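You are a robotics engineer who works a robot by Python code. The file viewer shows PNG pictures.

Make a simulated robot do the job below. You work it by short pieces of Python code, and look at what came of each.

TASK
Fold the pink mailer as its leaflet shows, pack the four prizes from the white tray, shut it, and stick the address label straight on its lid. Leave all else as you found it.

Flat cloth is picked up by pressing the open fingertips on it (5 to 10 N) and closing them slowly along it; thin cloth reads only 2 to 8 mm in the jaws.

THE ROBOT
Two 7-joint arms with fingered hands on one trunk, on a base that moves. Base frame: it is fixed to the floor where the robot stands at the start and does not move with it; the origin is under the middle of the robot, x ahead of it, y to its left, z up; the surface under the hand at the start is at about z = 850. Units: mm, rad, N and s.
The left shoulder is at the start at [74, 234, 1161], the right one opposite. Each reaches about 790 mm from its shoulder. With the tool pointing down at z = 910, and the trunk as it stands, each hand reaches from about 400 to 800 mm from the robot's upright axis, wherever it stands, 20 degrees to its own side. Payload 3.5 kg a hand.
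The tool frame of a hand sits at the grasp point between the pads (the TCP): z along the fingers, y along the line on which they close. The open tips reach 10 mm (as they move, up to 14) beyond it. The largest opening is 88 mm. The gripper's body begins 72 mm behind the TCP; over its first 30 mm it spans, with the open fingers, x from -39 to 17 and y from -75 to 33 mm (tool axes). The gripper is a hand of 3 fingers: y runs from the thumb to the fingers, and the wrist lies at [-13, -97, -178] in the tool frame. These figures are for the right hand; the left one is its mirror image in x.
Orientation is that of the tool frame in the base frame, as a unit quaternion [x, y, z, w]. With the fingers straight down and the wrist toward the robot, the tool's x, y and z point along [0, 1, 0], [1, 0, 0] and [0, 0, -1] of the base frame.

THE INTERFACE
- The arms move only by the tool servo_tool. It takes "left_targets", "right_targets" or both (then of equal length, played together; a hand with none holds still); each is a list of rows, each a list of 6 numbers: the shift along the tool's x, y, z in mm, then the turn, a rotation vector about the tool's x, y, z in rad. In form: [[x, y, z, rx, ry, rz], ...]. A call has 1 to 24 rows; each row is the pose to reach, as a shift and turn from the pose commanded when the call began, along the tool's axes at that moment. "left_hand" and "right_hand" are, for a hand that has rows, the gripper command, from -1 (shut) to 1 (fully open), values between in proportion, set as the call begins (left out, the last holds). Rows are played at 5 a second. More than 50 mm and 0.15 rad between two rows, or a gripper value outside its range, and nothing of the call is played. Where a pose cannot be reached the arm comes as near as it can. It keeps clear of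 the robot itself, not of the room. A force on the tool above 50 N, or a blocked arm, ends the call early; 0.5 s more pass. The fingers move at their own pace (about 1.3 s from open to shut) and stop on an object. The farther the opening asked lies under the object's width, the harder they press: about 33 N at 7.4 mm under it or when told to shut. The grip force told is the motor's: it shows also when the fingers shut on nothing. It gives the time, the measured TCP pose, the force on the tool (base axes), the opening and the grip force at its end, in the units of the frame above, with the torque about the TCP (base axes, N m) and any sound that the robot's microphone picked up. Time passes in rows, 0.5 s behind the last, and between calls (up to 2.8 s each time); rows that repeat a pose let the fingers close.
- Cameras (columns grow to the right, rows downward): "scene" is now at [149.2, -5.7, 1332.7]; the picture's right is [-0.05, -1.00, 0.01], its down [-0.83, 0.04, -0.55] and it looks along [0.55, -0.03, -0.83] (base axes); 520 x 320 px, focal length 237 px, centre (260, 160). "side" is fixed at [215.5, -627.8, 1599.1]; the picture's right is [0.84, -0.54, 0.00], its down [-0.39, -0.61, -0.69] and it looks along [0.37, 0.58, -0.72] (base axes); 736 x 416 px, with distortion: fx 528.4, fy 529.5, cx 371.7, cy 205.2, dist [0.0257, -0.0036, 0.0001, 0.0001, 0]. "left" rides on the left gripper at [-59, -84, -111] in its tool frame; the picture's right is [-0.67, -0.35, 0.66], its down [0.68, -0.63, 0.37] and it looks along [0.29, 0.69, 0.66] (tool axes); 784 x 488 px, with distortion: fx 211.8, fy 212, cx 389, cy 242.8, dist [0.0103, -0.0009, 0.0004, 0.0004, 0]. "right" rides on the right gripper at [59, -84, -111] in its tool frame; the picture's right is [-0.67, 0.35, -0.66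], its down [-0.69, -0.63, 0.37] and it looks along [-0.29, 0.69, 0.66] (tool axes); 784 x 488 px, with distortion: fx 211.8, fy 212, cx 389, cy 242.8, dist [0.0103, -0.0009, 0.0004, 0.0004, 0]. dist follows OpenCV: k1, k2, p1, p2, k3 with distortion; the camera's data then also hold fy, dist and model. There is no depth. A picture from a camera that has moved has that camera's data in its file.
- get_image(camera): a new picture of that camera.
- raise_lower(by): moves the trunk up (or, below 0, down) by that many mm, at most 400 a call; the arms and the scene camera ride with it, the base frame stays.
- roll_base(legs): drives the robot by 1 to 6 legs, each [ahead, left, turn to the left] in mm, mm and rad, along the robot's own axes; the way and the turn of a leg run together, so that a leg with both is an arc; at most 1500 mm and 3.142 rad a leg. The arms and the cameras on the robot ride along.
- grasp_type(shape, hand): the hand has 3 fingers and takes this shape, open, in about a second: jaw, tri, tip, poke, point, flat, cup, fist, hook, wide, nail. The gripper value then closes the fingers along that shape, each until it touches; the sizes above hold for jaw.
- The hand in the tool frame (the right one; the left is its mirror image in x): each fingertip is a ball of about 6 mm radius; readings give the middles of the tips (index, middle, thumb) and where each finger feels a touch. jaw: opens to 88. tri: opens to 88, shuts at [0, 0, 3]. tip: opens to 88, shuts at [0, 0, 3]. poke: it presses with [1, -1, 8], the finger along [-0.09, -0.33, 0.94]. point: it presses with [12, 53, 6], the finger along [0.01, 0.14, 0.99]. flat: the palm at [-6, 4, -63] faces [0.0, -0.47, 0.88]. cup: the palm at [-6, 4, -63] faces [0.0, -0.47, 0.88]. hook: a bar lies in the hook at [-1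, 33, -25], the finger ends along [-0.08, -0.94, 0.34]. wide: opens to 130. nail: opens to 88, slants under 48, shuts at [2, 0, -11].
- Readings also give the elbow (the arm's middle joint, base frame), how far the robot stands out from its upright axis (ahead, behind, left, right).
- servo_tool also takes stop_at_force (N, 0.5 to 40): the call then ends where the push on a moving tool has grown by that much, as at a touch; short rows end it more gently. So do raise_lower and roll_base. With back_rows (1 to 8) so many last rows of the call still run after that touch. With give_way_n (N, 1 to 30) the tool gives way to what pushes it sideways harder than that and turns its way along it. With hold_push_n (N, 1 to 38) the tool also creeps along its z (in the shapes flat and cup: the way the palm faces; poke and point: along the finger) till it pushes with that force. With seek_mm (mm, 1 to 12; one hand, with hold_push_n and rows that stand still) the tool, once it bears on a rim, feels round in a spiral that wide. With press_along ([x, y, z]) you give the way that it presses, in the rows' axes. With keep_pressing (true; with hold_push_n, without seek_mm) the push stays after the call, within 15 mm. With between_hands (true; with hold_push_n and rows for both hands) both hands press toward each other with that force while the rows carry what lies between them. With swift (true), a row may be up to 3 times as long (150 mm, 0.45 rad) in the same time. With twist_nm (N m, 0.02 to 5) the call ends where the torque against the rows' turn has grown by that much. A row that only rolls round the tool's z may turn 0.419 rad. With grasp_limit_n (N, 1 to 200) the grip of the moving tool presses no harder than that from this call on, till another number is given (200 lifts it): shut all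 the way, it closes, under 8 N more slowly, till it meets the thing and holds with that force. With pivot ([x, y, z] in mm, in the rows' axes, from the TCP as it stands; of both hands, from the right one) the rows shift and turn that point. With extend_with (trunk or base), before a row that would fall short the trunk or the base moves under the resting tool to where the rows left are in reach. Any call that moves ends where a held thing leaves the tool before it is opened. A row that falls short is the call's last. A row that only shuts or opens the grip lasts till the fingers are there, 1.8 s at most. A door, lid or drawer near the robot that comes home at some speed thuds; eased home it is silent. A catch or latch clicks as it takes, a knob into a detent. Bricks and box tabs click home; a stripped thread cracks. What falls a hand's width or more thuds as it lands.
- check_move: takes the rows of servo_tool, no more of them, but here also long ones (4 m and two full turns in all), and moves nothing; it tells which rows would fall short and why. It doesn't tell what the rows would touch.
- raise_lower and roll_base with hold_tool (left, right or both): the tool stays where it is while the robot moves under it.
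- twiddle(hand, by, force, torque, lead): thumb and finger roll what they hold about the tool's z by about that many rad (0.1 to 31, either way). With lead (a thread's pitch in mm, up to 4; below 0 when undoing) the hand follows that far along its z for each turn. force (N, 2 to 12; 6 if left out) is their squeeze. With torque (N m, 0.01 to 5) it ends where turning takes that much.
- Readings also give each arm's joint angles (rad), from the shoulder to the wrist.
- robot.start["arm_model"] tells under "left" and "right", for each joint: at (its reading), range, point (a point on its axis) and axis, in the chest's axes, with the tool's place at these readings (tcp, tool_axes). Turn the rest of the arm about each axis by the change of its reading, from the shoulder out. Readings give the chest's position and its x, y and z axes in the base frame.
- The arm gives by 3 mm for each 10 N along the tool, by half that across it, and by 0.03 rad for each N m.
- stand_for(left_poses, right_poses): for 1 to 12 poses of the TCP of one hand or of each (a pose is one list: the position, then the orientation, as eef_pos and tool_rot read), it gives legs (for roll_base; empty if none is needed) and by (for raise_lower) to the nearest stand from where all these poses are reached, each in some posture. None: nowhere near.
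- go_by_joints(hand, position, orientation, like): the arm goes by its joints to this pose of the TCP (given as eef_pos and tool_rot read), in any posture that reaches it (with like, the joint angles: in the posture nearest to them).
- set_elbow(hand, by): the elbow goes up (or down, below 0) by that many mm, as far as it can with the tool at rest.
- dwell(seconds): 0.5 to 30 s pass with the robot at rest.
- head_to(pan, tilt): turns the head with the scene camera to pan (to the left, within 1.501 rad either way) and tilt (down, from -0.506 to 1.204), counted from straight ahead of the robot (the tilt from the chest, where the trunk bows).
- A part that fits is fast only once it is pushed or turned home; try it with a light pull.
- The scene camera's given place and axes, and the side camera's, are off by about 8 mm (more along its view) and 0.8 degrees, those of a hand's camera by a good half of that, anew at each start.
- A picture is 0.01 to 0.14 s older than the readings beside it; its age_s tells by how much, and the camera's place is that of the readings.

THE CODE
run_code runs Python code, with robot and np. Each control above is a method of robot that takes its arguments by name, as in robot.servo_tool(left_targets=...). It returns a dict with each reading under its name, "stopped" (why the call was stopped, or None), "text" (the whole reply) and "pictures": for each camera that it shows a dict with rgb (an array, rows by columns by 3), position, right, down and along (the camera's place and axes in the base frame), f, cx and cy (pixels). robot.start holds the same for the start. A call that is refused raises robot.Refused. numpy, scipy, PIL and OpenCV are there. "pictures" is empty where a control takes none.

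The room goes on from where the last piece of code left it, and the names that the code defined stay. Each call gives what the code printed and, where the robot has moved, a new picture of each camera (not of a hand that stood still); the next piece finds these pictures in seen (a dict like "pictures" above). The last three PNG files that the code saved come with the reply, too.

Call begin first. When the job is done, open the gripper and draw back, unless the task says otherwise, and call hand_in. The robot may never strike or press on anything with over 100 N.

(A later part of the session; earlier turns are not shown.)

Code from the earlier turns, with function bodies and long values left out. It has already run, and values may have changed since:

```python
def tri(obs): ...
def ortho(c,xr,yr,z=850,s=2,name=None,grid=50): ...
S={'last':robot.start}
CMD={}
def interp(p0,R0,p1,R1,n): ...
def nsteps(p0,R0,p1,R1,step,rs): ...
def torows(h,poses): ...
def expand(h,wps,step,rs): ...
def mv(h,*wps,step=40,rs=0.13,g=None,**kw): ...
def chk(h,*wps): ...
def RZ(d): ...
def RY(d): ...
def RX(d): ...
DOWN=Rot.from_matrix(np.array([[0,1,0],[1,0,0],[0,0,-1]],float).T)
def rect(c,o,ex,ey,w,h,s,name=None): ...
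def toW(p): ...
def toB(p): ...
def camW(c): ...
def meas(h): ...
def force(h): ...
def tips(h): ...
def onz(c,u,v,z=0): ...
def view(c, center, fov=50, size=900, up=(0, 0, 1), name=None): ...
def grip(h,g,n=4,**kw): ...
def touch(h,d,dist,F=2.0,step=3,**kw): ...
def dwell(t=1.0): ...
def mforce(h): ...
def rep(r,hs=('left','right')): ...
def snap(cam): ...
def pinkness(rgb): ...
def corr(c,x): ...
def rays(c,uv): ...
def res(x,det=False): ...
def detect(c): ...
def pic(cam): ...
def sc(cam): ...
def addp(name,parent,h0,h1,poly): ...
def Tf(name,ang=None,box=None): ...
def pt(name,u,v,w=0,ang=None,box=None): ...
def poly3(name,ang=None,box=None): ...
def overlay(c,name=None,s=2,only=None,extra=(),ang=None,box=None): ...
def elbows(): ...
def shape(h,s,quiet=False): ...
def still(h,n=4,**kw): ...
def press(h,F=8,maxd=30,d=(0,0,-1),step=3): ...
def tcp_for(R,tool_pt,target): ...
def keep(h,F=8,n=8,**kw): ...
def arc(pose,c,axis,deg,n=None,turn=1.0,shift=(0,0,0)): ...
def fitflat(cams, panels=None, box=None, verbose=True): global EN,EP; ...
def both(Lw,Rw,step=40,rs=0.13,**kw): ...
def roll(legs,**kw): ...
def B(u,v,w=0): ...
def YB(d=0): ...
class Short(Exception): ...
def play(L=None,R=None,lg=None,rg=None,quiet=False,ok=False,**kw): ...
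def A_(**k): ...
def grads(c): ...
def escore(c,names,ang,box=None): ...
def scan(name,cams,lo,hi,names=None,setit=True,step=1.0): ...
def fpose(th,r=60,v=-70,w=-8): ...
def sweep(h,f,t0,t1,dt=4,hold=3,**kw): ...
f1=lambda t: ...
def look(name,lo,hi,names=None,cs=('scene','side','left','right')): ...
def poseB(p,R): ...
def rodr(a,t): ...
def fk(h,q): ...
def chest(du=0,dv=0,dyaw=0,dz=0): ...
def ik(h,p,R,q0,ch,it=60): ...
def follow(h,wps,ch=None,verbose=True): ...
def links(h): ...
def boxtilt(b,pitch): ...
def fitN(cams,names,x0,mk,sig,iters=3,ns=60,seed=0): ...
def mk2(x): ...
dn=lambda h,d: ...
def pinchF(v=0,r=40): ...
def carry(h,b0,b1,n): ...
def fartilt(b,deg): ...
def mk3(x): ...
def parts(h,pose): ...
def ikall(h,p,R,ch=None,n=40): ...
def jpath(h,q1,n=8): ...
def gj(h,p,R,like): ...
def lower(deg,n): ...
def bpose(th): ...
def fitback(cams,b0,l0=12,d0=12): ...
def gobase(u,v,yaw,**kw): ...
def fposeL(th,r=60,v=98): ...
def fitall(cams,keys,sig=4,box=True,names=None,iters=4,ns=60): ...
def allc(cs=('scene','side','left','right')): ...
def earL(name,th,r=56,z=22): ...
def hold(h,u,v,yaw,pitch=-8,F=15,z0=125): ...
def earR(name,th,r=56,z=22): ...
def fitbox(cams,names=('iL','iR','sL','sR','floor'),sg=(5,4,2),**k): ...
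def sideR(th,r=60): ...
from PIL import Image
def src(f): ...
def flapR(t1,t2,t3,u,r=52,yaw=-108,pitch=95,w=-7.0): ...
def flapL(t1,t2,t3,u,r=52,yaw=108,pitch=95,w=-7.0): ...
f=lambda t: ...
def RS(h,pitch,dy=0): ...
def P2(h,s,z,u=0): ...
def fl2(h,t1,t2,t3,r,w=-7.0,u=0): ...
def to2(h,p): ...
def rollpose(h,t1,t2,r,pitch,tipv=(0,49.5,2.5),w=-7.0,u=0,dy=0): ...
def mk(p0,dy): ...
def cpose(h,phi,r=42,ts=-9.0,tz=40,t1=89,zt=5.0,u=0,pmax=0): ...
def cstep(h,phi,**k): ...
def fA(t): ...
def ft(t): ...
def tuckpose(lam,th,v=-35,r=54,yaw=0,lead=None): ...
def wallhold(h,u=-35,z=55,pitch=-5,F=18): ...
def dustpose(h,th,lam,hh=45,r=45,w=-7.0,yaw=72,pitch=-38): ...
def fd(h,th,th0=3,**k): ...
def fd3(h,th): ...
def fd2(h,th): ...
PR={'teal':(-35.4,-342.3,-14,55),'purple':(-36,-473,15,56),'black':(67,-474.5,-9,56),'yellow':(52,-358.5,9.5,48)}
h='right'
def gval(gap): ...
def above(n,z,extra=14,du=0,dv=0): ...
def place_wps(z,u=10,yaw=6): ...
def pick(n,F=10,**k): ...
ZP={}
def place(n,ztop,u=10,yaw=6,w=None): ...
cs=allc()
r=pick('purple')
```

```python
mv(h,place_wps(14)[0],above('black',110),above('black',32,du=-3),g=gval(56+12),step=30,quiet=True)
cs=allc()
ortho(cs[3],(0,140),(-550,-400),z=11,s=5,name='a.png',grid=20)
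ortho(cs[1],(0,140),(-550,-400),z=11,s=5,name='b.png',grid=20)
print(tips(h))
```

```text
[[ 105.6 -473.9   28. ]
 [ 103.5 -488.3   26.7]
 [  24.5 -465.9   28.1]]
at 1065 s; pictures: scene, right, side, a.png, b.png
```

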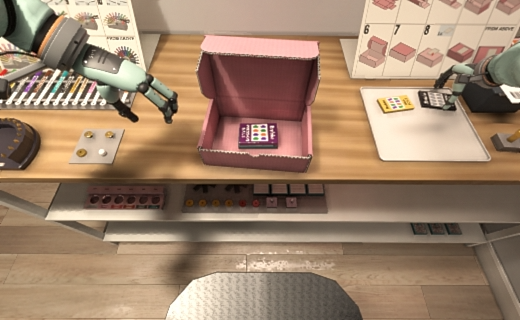

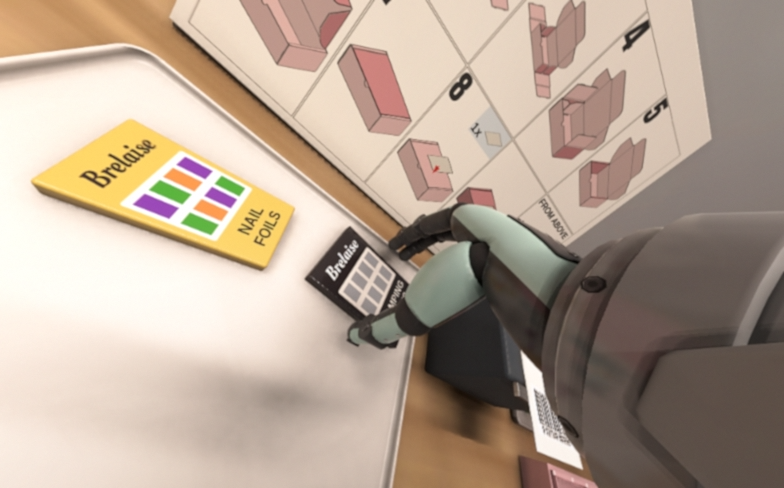

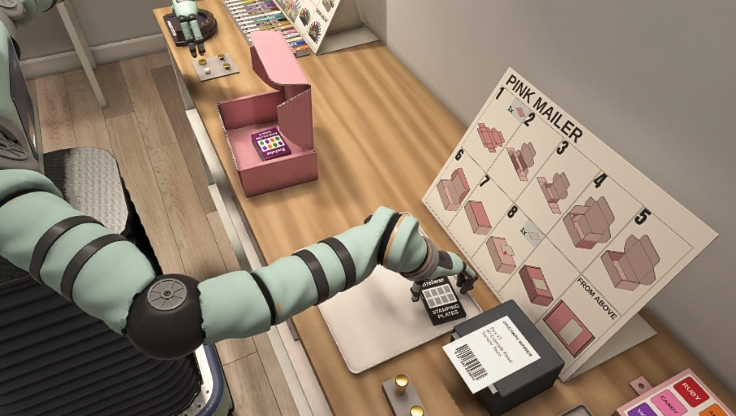

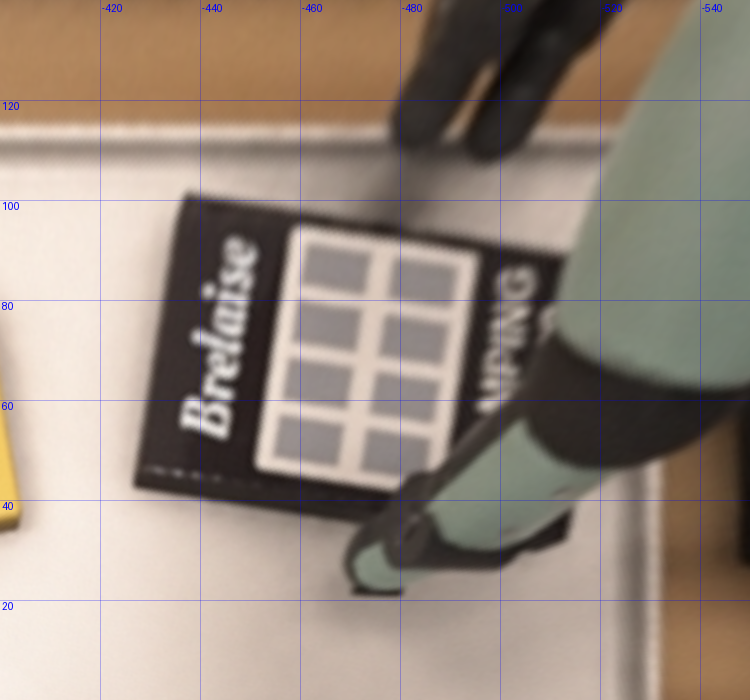

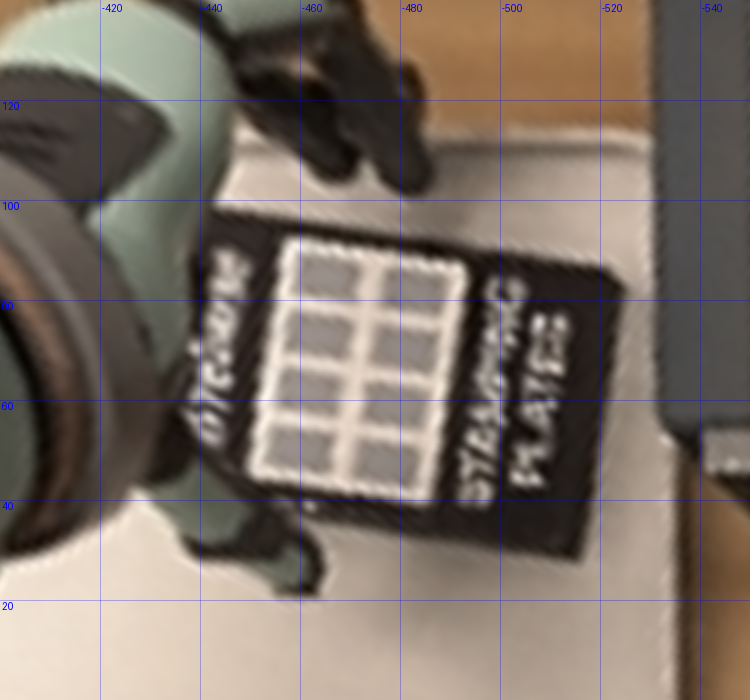

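```python
PR['black']=(67,-474.5,-9,54)
r=mv(h,above('black',30,du=-5.5),quiet=True)
r=pick('black',du=-5.5)
if 46<r['right_finger_gap']<58: place('black',1.8+14+13)
```

```text
touch z 13.799999999999955 stopped in row 5 (right hand): the force on the tool changed by as much as was asked; the commanded pose now lies on the row's line, as far along as the tool got None
R p [  60.8 -471.2   15.2] err [-0.6  0.8 -0.1] dR 0.000 F [ 0.1 -0.4  0.1] gap 53.3 gf 9.9 tips [[93, -471, 11], [91, -485, 12], [28, -466, 13]]
  | right_touch: [[6.0, 29.5, 4.4], [-8.5, 29.4, 2.5], [-0.2, -29.5, 2.9]]
R p [  60.6 -474.5   75.5] err [-1.1 -1.9  0.2] dR 0.000 F [-0.3 -0.8 -0.1] gap 53.3 gf 10.5 tips [[93, -475, 71], [91, -489, 73], [28, -470, 73]]
  | right_touch: [[4.6, 29.3, 3.9], [-9.2, 29.2, 2.6], [0.0, -29.9, 3.7]]
L p [-146.   181.2  185.5] err [-1.  -0.2 -1.2] dR 0.005 F [-0.1 -0.2  0.4] gap 43.6 gf 0.0 tips [[-152, 153, 185], [-137, 154, 185], [-146, 209, 181]]
R p [ -12.7 -366.6  126.4] err [0. 0. 0.] dR 0.000 F [0.2 0.9 0.8] gap 25.0 gf 0.0 tips [[4, -361, 122], [7, -375, 124], [-30, -367, 125]]
  | stopped in row 9 (right hand): the held thing left the tool; the commanded pose is now the measured one
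Traceback (most recent call last):
  File "code129", line 5, in <module>
    if 46<r['right_finger_gap']<58: place('black',1.8+14+13)
                                    ~~~~~^^^^^^^^^^^^^^^^^^^
  File "code126", line 5, in place
    mv(h,(np.r_[p[:2],125],R),*W_[:3],step=25,rs=.1,quiet=True)
    ~~^^^^^^^^^^^^^^^^^^^^^^^^^^^^^^^^^^^^^^^^^^^^^^^^^^^^^^^^^
  File "code3", line 53, in mv
    return play(L=ps,lg=g,**kw) if h=='left' else play(R=ps,rg=g,**kw)
                                                  ~~~~^^^^^^^^^^^^^^^^
  File "code25", line 9, in play
    raise Short(str(r['stopped']))
Short: stopped in row 9 (right hand): the held thing left the tool; the commanded pose is now the measured one
at 1075 s; pictures: scene, right, side
```

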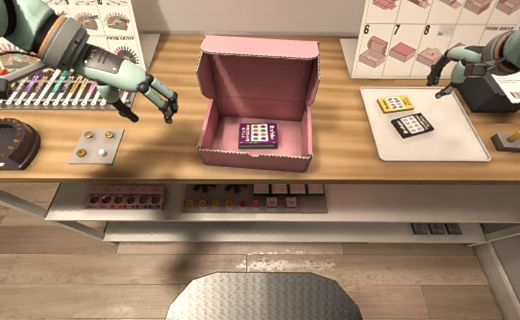

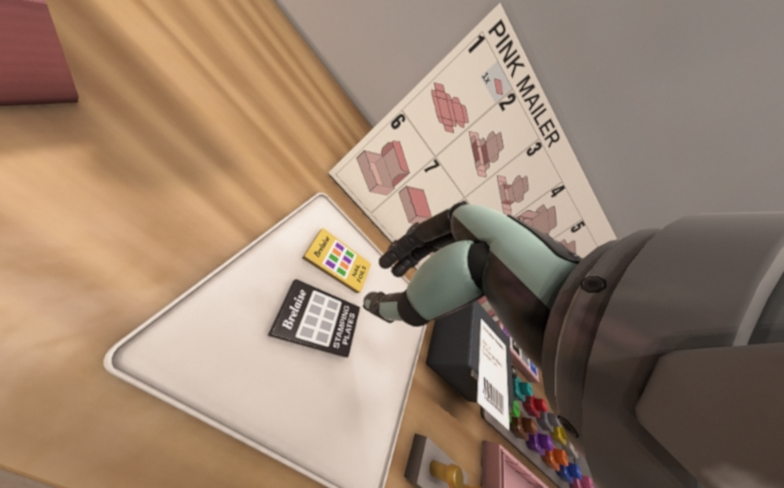

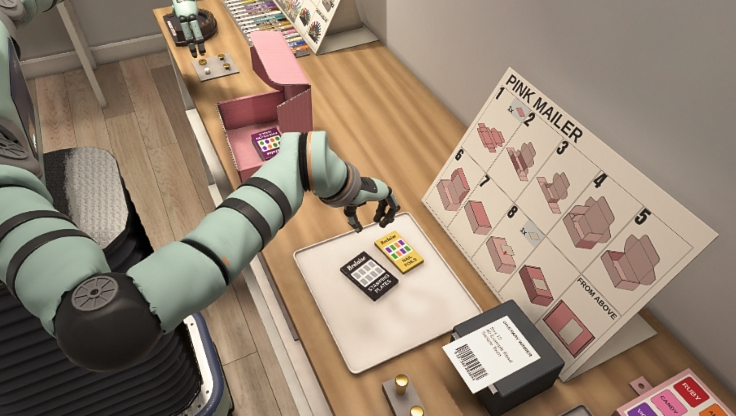

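```python
mv(h,([-10,-420,110],RZ(10)*RY(10)*DOWN),g=gval(72),quiet=True)
cs=allc()
ortho(cs[3],(-80,110),(-460,-280),z=13,s=4,name='a.png',grid=20)
ortho(cs[1],(-80,110),(-460,-280),z=13,s=4,name='b.png',grid=20)
ortho(cs[0],(-80,110),(-460,-280),z=13,s=4,name='c.png',grid=20)
```

```text
at 1076 s; pictures: scene, right, side, a.png, b.png, c.png
```

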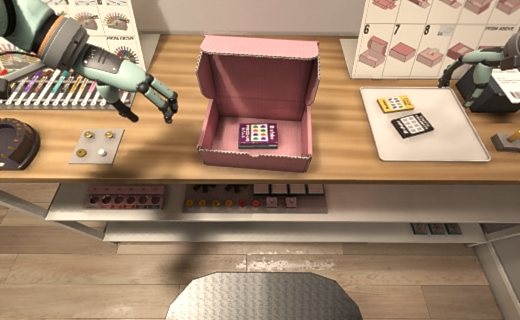

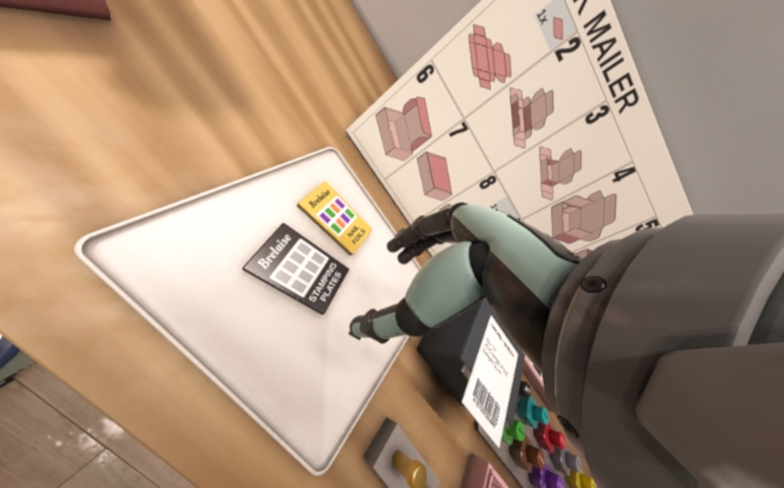

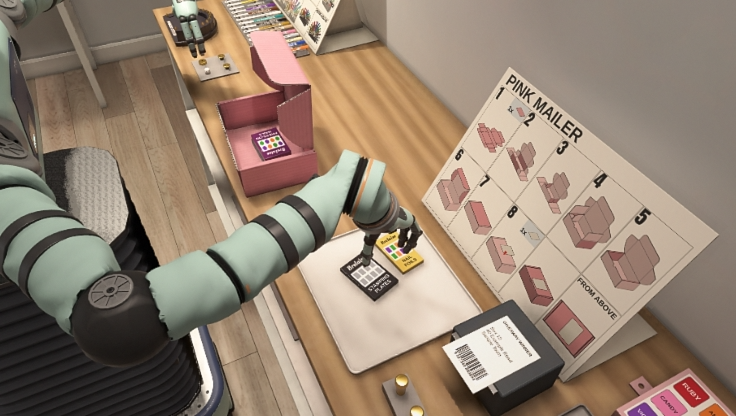

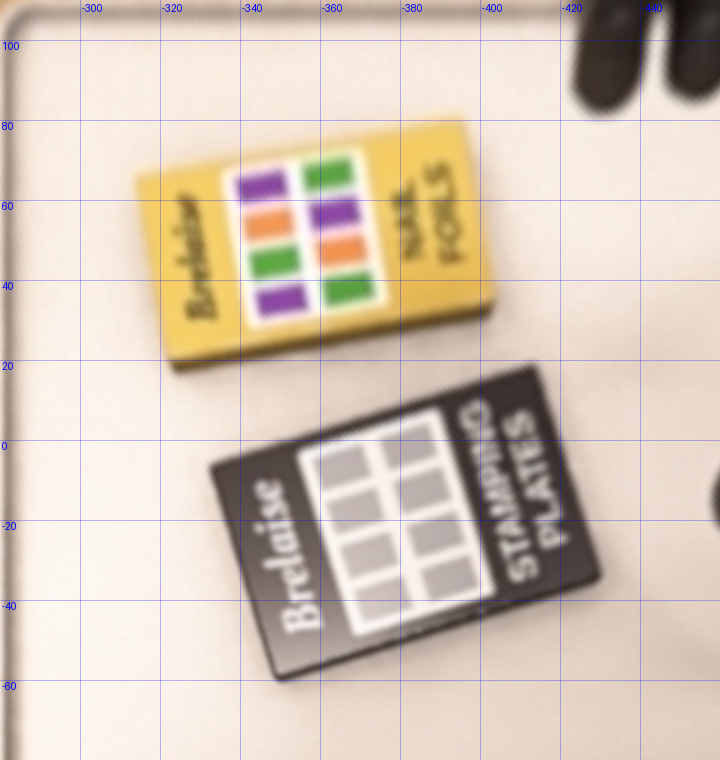

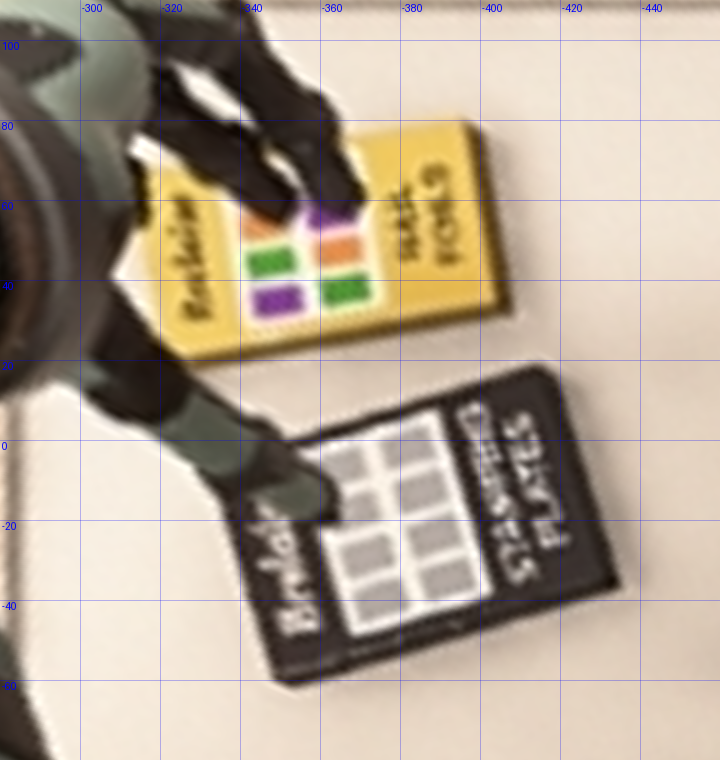

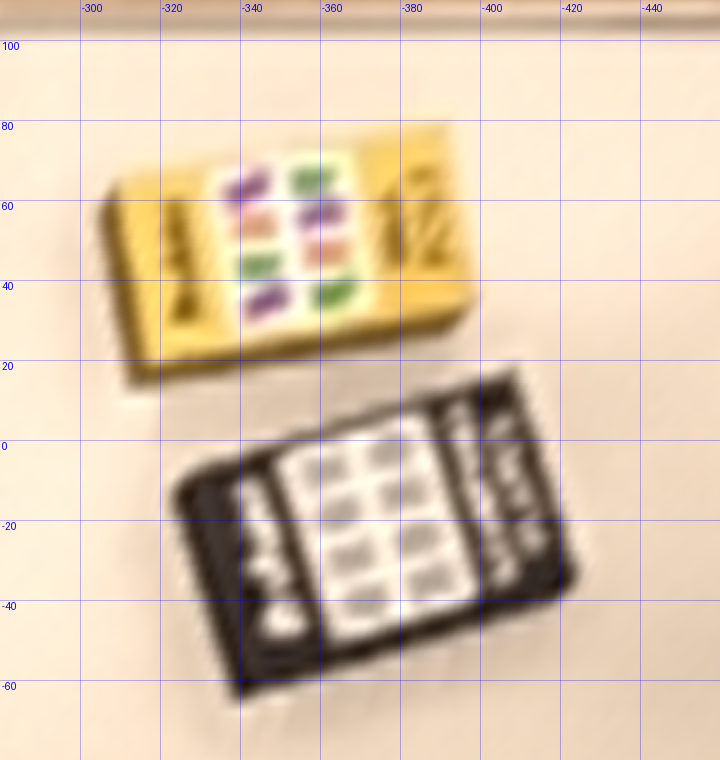

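```python
PR['black']=(-20,-381.3,17.1,55.5); PR['yellow']=(50.5,-359,10,47)
def pick2(n,F=8,extra=12,**k):
    mv(h,above(n,50,**k),above(n,30,**k),g=gval(PR[n][3]+extra),step=20,quiet=True)
    mv(h,above(n,19,**k),step=5,quiet=True)
    r=touch(h,[0,0,-1],12,F=2,step=1.5,quiet=True); z=meas(h)[0][2]; print('touch z',z,r['stopped'] is not None,r.get('right_touch'))
    r=still(h,4,hold_push_n=3.5)
    CMD[h]=meas(h)
    r=grip(h,-1,n=7,grasp_limit_n=F,hold_push_n=3.5); ZP[n]=meas(h)[0][2]
    p=meas(h)[0]; R=CMD[h][1]; CMD[h]=(np.r_[CMD[h][0][:2],p[2]],R)
    r=mv(h,(CMD[h][0]+[0,0,15],R),step=4)
    r=still(h,12)
    return r
r=pick2('black',du=-1)
cs=allc()
view(cs[3],meas(h)[0],fov=55,size=800,name='v1.png')
```

```text
touch z 13.799999999999955 True None
R p [ -21.2 -382.5   13.9] err [ 1.1 -0.9  0.1] dR 0.011 F [ 0.3 -0.7  2.7] gap 65.5 gf 0.1 tips [[15, -366, 11], [19, -379, 11], [-60, -395, 11]]
  | right_touch: [-, [-7.7, 39.6, 10.5], -]
R p [ -22.2 -380.7   13.2] err [-1.   1.8 -0.7] dR 0.004 F [0.1 0.3 3.9] gap 53.4 gf 7.9 tips [[7, -366, 10], [12, -379, 11], [-55, -391, 10]]
  | right_touch: [[6.4, 30.4, 4.8], [-8.7, 30.4, 5.3], [1.2, -30.9, 3.5]]
R p [ -22.3 -381.8   26.8] err [-0.2 -1.  -1.4] dR 0.005 F [ 0.6  0.6 -0.2] gap 53.4 gf 8.3 tips [[7, -367, 24], [12, -380, 24], [-55, -392, 24]]
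  | right_touch: [[5.0, 27.6, 3.5], [-9.2, 29.6, 3.5], [0.3, -30.4, 2.7]]
R p [ -22.3 -381.6   26.7] err [-0.  -0.5 -0.9] dR 0.001 F [ 0.1  0.1 -0.7] gap 53.9 gf 7.9 tips [[7, -367, 24], [12, -380, 24], [-55, -391, 24]]
  | right_touch: [[5.3, 27.7, 2.8], [-8.8, 28.4, 2.3], [2.4, -30.0, 3.9]]
at 1087 s; pictures: scene, right, side, v1.png
```

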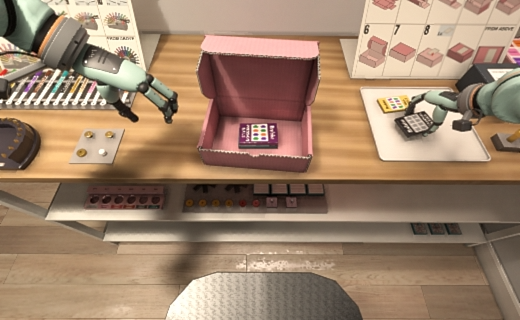

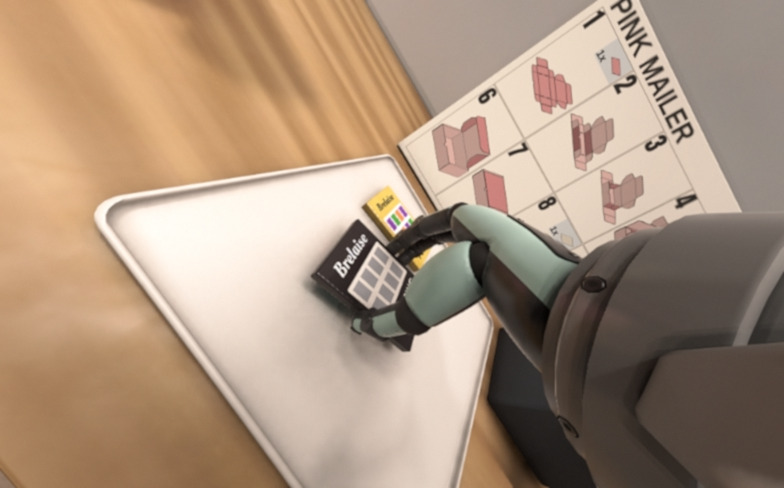

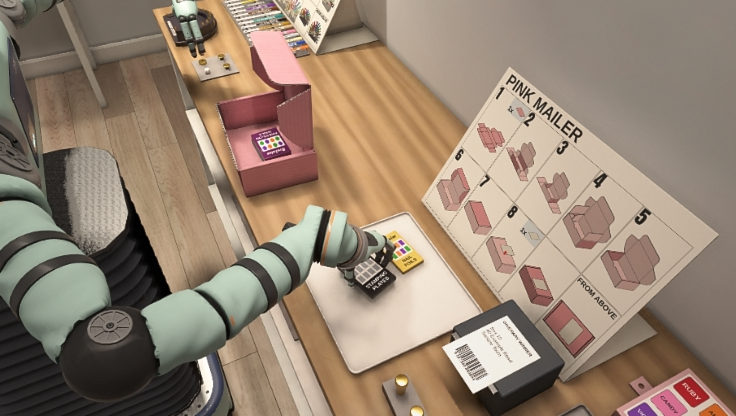

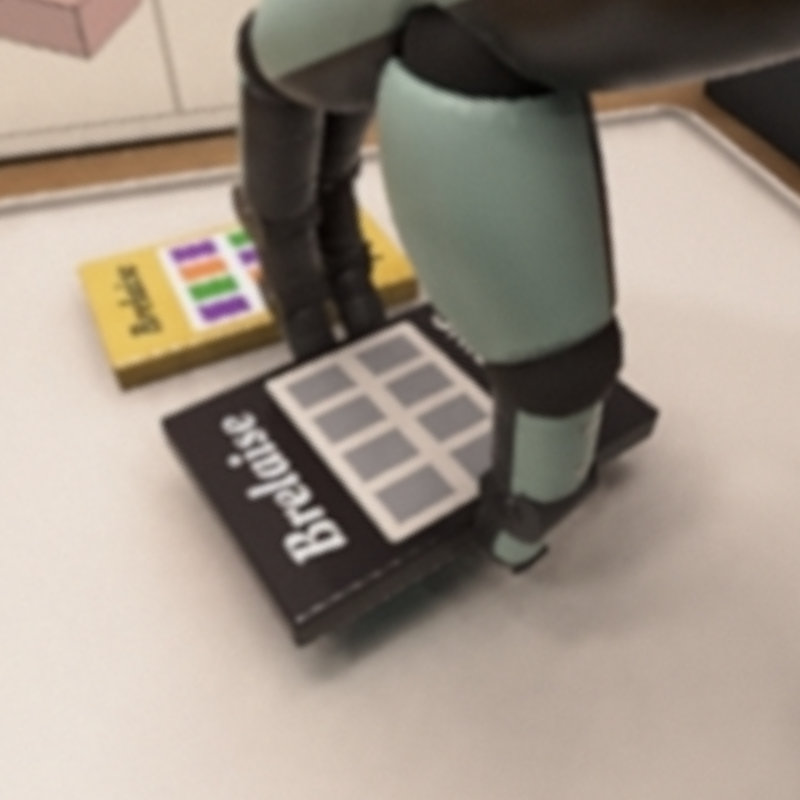

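```python
im0=cs[3]['rgb'].copy()
p,R=CMD[h]
mv(h,(p+[0,0,14],R),([-75,-300,42],YB(25)*DOWN),step=10,rs=.05,quiet=True)
r=still(h,8)
im1=pic('right')['rgb']
a=im0[200:370,295:435]; b=im1[200:370,295:435]
Image.fromarray(np.hstack([a,b,(a//2+b//2)])).resize((1260,510),Image.BICUBIC).save('a.png')
```

```text
R p [ -73.2 -299.2   41.2] err [ 1.1  0.5 -0.5] dR 0.005 F [-0.1  0.  -0.7] gap 54.4 gf 8.2 tips [[-45, -284, 38], [-39, -296, 39], [-106, -309, 38]]
  | right_touch: [[5.0, 28.2, 3.4], [-9.5, 29.0, 3.5], [1.3, -30.1, 3.2]]
at 1092 s; pictures: scene, right, side, a.png
```

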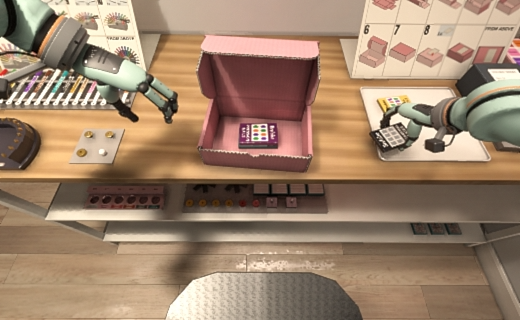

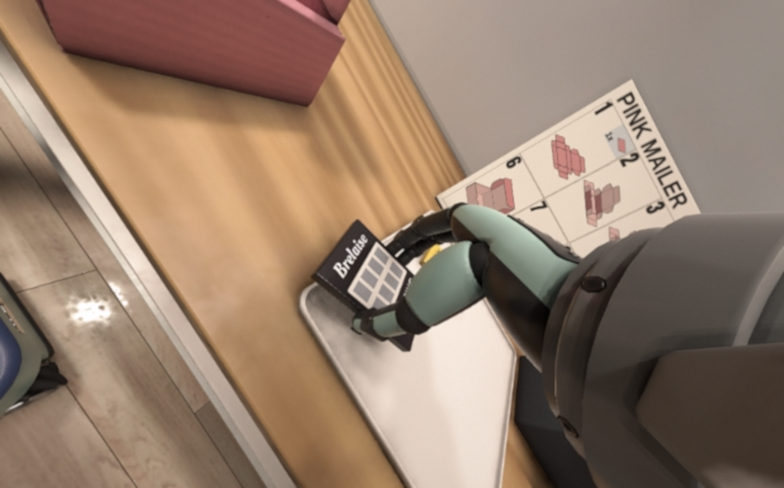

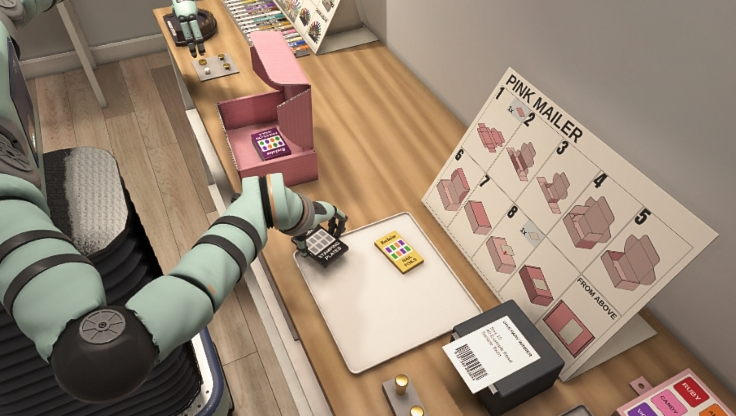

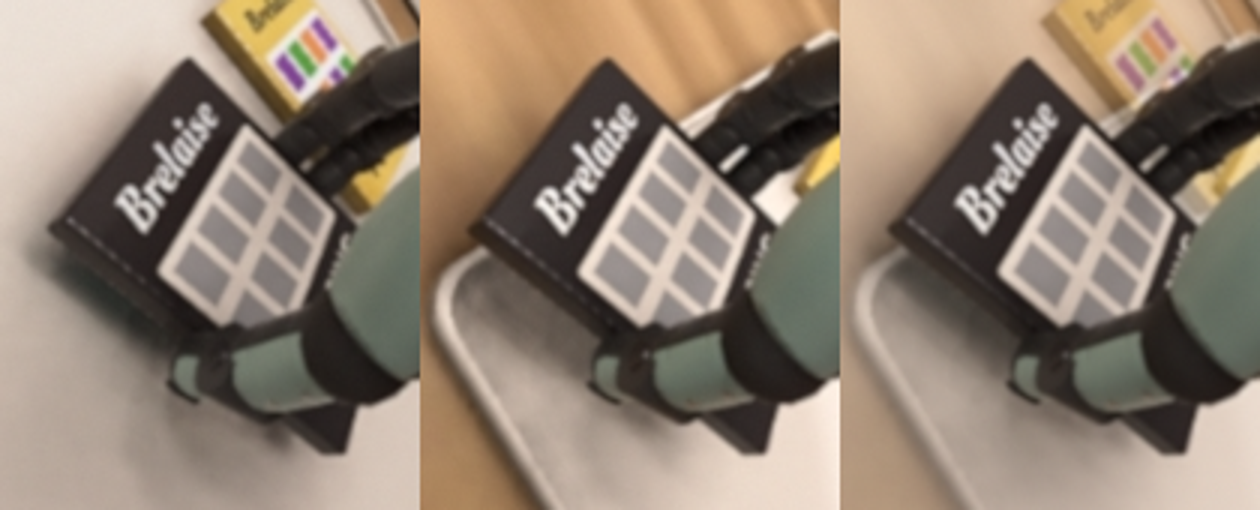

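```python
def place2(n,ztop,u=10,yaw=6):
    z=ztop+ZP[n]-3.5
    R1=YB(22)*DOWN
    W_=[(B(-35,-215,45),R1),(B(-45,-205,108),R1),(B(-48,-40,104),R1),(B(u-8,0,96),YB(yaw+2)*DOWN),(tcp_for(YB(yaw)*DOWN,[-1,0,0],B(u,0,z+12)),YB(yaw)*DOWN)]
    mv(h,*W_[:4],step=12,rs=.05,quiet=True)
    print('gap',S['last']['right_finger_gap'])
    r=mv(h,W_[4],step=10,stop_at_force=2,quiet=True)
    if r['stopped']: rep(r); return r
    r=touch(h,[0,0,-1],20,F=1.5,step=1.5,quiet=True); print('set down at',meas(h)[0][2],'expected',z,r['stopped'] is not None)
    r=grip(h,gval(PR[n][3]+12),n=4)
    p,R=CMD[h]; mv(h,(p+[0,0,25],R),step=8,quiet=True)
    mv(h,W_[3],(B(-58,-20,112),R1),step=25,quiet=True)
    return r
place2('black',1.8+14+13)
mv(h,place_wps(14)[0],above('yellow',110),quiet=True)
```

```text
gap 53.0
set down at 40.0 expected 38.50000000000004 True
R p [-60.9  11.9  40. ] err [0.1 0.  0. ] dR 0.002 F [ 0.  -0.   0.1] gap 67.6 gf 0.0 tips [[-21, 17, 36], [-21, 4, 37], [-102, 12, 38]]
at 1112 s; pictures: scene, right, side
```

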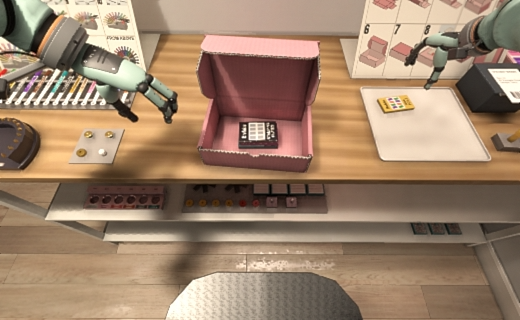

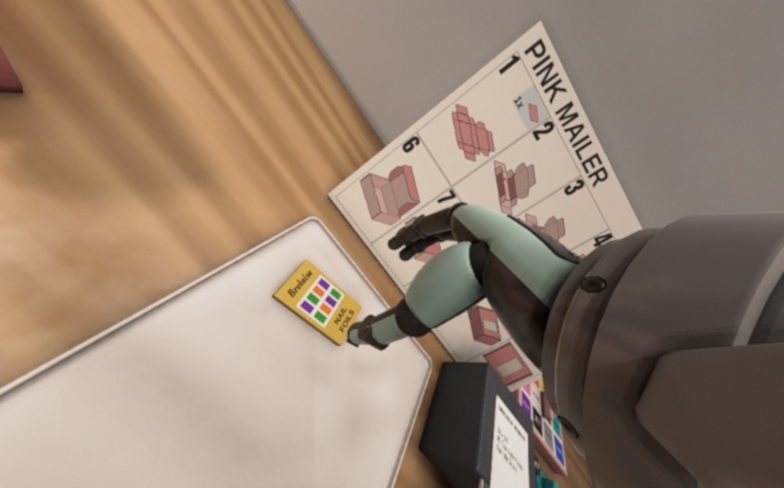

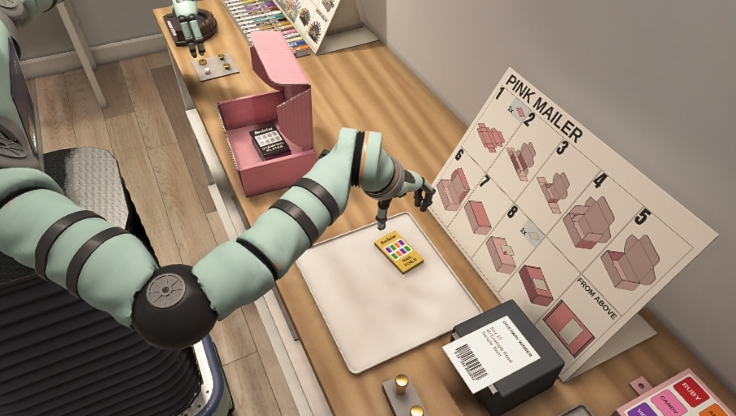

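```python
r=pick2('yellow')
im0=pic('right')['rgb'].copy()
p,R=CMD[h]
mv(h,(p+[0,0,14],R),([-60,-305,42],YB(25)*DOWN),step=10,rs=.05,quiet=True)
r=still(h,5)
im1=pic('right')['rgb']
a=im0[200:370,295:435]; b=im1[200:370,295:435]
Image.fromarray(np.hstack([a,b,(a//2+b//2)])).resize((1260,510),Image.BICUBIC).save('a.png')
```

```text
touch z 14.5 True None
R p [  49.8 -356.9   14.4] err [-0.2 -0.  -0.1] dR 0.004 F [ 0.1 -0.2  2.9] gap 56.7 gf 0.1 tips [[83, -346, 12], [86, -360, 11], [14, -363, 13]]
  | right_touch: [-, [-7.7, 35.1, 10.5], -]
R p [  49.6 -356.7   14.3] err [-0.1  0.2 -0.1] dR 0.007 F [0.1 0.  4. ] gap 43.2 gf 8.2 tips [[74, -347, 12], [78, -361, 11], [21, -362, 13]]
  | right_touch: [[6.3, 23.9, 5.0], [-9.5, 22.9, 3.0], [-0.6, -26.5, 3.4]]
R p [  51.  -355.7   27.6] err [ 1.4  1.  -1.7] dR 0.000 F [-1.1  0.1 -0.4] gap 42.8 gf 8.2 tips [[75, -346, 25], [80, -360, 24], [22, -361, 26]]
  | right_touch: [[5.8, 23.4, 3.2], [-9.0, 22.8, 2.9], [0.6, -25.2, 2.1]]
R p [  51.2 -355.9   27.4] err [ 1.   0.4 -1.2] dR 0.002 F [-0.1 -0.1 -0.1] gap 42.7 gf 8.1 tips [[75, -346, 25], [80, -360, 24], [23, -361, 26]]
  | right_touch: [[4.9, 23.0, 3.3], [-9.3, 23.0, 3.4], [-0.4, -24.8, 2.2]]
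R p [ -61.  -304.7   40.2] err [-0.5  0.1 -1.1] dR 0.004 F [-0.2 -0.1 -0.1] gap 42.7 gf 8.0 tips [[-39, -291, 37], [-32, -304, 36], [-88, -315, 38]]
  | right_touch: [[4.5, 23.4, 3.5], [-9.7, 23.1, 3.5], [-0.1, -24.2, 2.2]]
at 1128 s; pictures: scene, right, side, a.png
```

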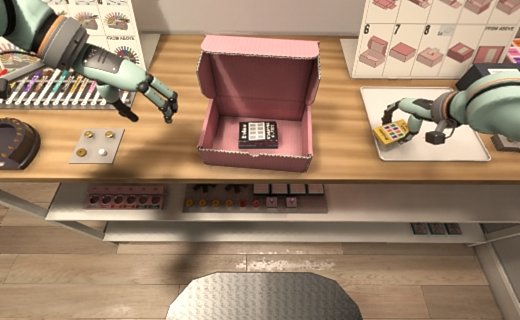

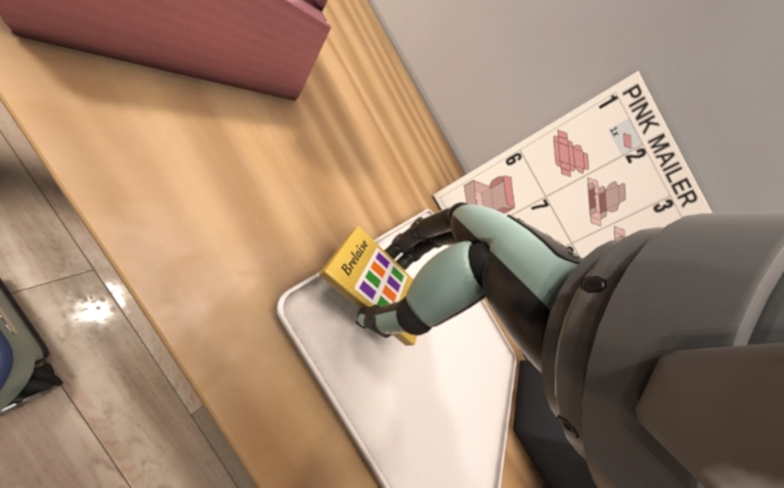

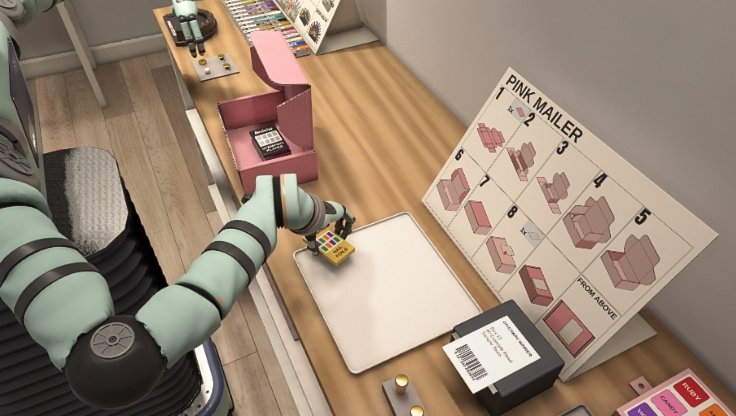

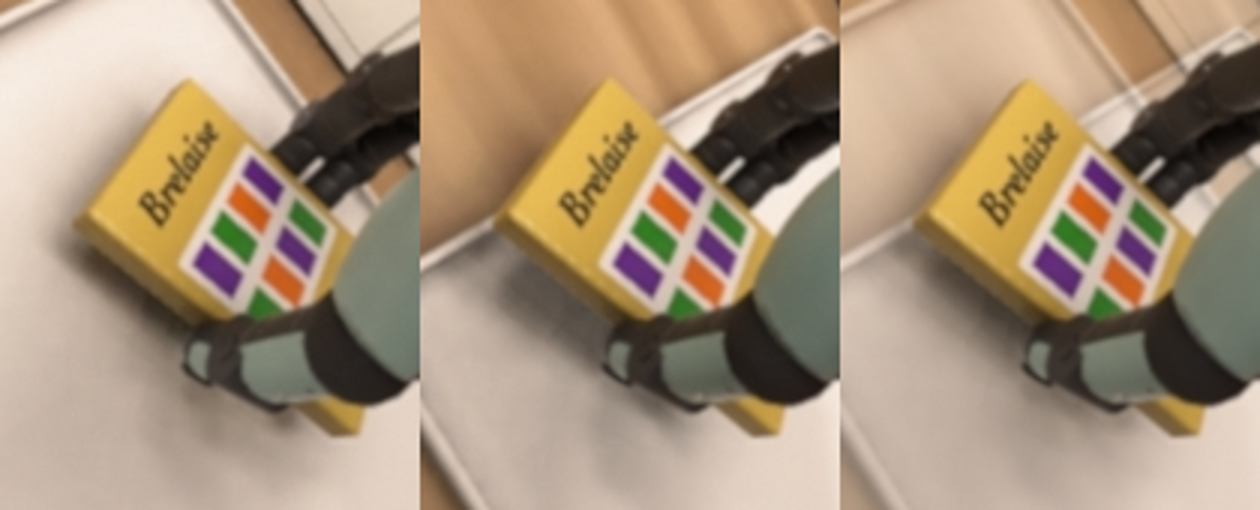

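```python
place2('yellow',1.8+14+13+10.5)
cs=allc()
view(cs[3],B(0,0,40),fov=80,size=900,name='v1.png')
mv(h,(B(-70,-200,190),YB(35)*RY(-15)*DOWN),quiet=True)
cs=allc()
fitall(cs,['B','lid','tuck','dL','dR','F'],sig=2.5,box=[1.5,1.5,.6])
fitall(cs,['B','lid','tuck','dL','dR','F'],sig=1.5,box=[.7,.7,.3])
overlay(cs[0],name='o1.png',s=2); overlay(cs[3],name='o2.png',s=1.5)
```

```text
gap 41.0
set down at 49.10000000000002 expected 50.09999999999995 True
R p [-58.5  11.6  49. ] err [ 0.1  0.  -0.1] dR 0.000 F [0.  0.  0.3] gap 60.1 gf 0.0 tips [[-23, 17, 45], [-23, 1, 46], [-95, 10, 46]]
L p [-145.7  182.7  185.7] err [-0.7  1.3 -1. ] dR 0.003 F [ 0.1  0.  -0.3] gap 43.6 gf 0.2 tips [[-152, 154, 185], [-137, 156, 185], [-145, 211, 181]]
R p [-148.4 -104.2  156.5] err [0. 0. 0.] dR 0.000 F [ 0.1 -0.2  1.2] gap 60.1 gf 0.0 tips [[-118, -85, 158], [-111, -99, 159], [-181, -120, 148]]
  | right hand out of reach, approached as far as the arm can: row 3 (row 3: joint 4 at its end (1 is at the shoulder); short by 6.0 mm and 0.017 rad)
Traceback (most recent call last):
  File "code135", line 5, in <module>
    mv(h,(B(-70,-200,190),YB(35)*RY(-15)*DOWN),quiet=True)
    ~~^^^^^^^^^^^^^^^^^^^^^^^^^^^^^^^^^^^^^^^^^^^^^^^^^^^^
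  File "code3", line 53, in mv
    return play(L=ps,lg=g,**kw) if h=='left' else play(R=ps,rg=g,**kw)
                                                  ~~~~^^^^^^^^^^^^^^^^
  File "code25", line 9, in play
    raise Short(str(r['stopped']))
Short: None
at 1147 s; pictures: scene, right, side, v1.png
```

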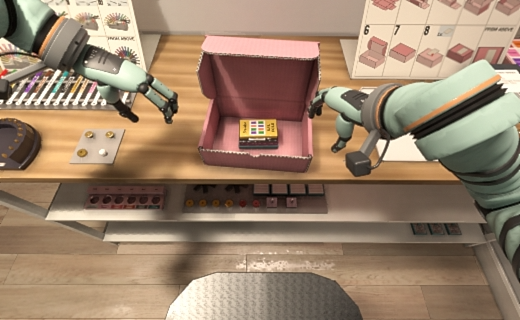

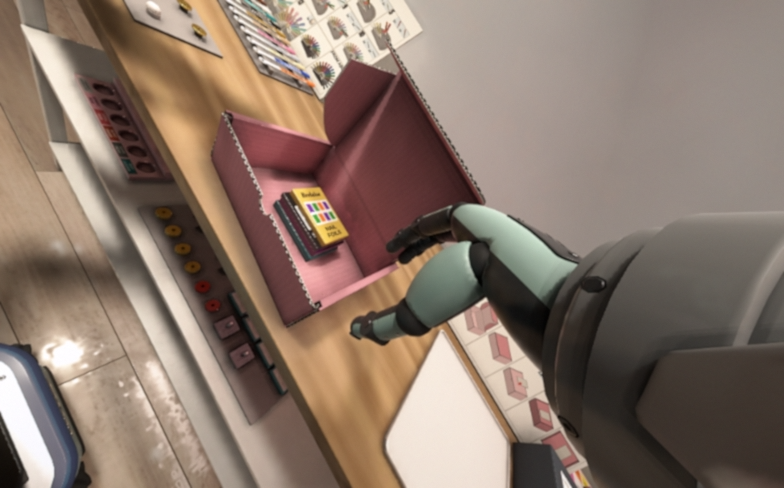

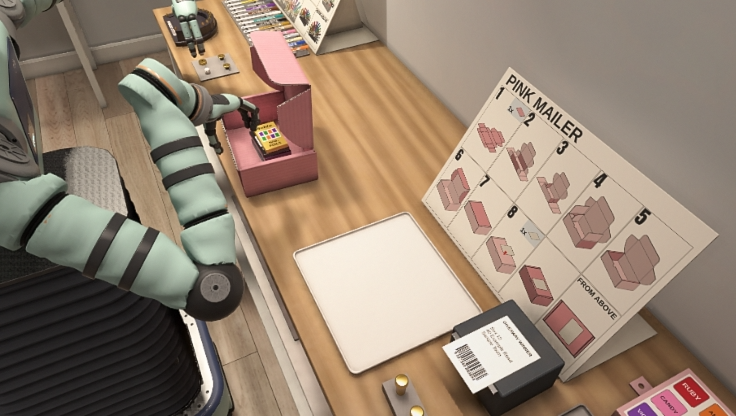

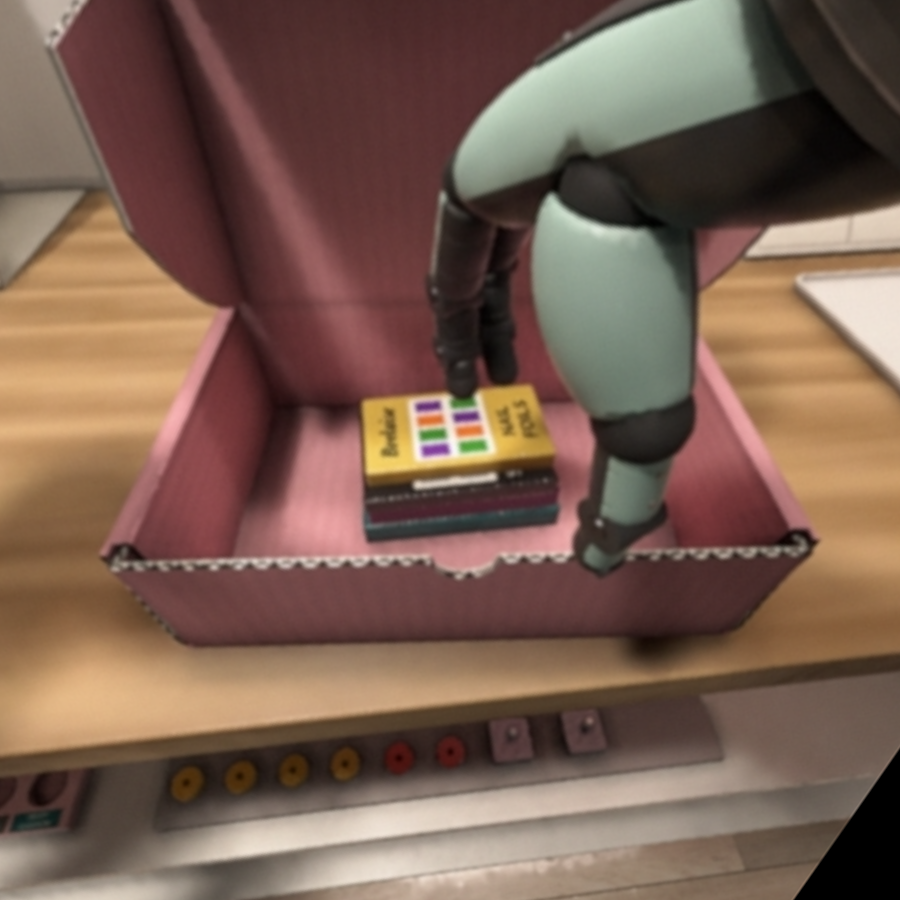

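```python
mv(h,([-110,-200,165],RZ(35)*RY(-8)*DOWN),([-60,-270,210],RZ(35)*RY(-28)*DOWN),quiet=True)
r=shape(h,'flat')
print(r['right_fingertips'])
cs=allc()
fitall(cs,['B','lid','tuck','dL','dR','F'],sig=2.5,box=[1.5,1.5,.6])
fitall(cs,['B','lid','tuck','dL','dR','F'],sig=1.5,box=[.7,.7,.3])
overlay(cs[0],name='o1.png',s=2); overlay(cs[3],name='o2.png',s=1.5)
view(cs[2],meas(h)[0]+[0,0,30],fov=30,size=700,name='v1.png')
```

```text
R p [ -59.3 -273.6  208.3] err [ 0.4 -2.1 -1. ] dR 0.005 F [-0.1 -0.6 -0.4] gap 80.6 gf 0.0 tips [[-15, -231, 262], [3, -242, 260], [-66, -228, 261]]
[[9.4, 78.8, -18.7], [-9.7, 85.8, -12.9], [40.9, 43.2, -36.8]]
fit [-67.9   9.8  -5.   89.1   0.3  79.2  85.1 101.9  88.3] 128.0
{'B': 89, 'lid': 0, 'tuck': 79, 'dL': 85, 'dR': 102, 'F': 88}
fit [-67.9  10.3  -5.   89.1  -0.2  79.7  85.3 101.7  88.3] 128.4
{'B': 89, 'lid': 0, 'tuck': 80, 'dL': 85, 'dR': 102, 'F': 88}
at 1150 s; pictures: scene, right, side, o1.png, o2.png, v1.png
```

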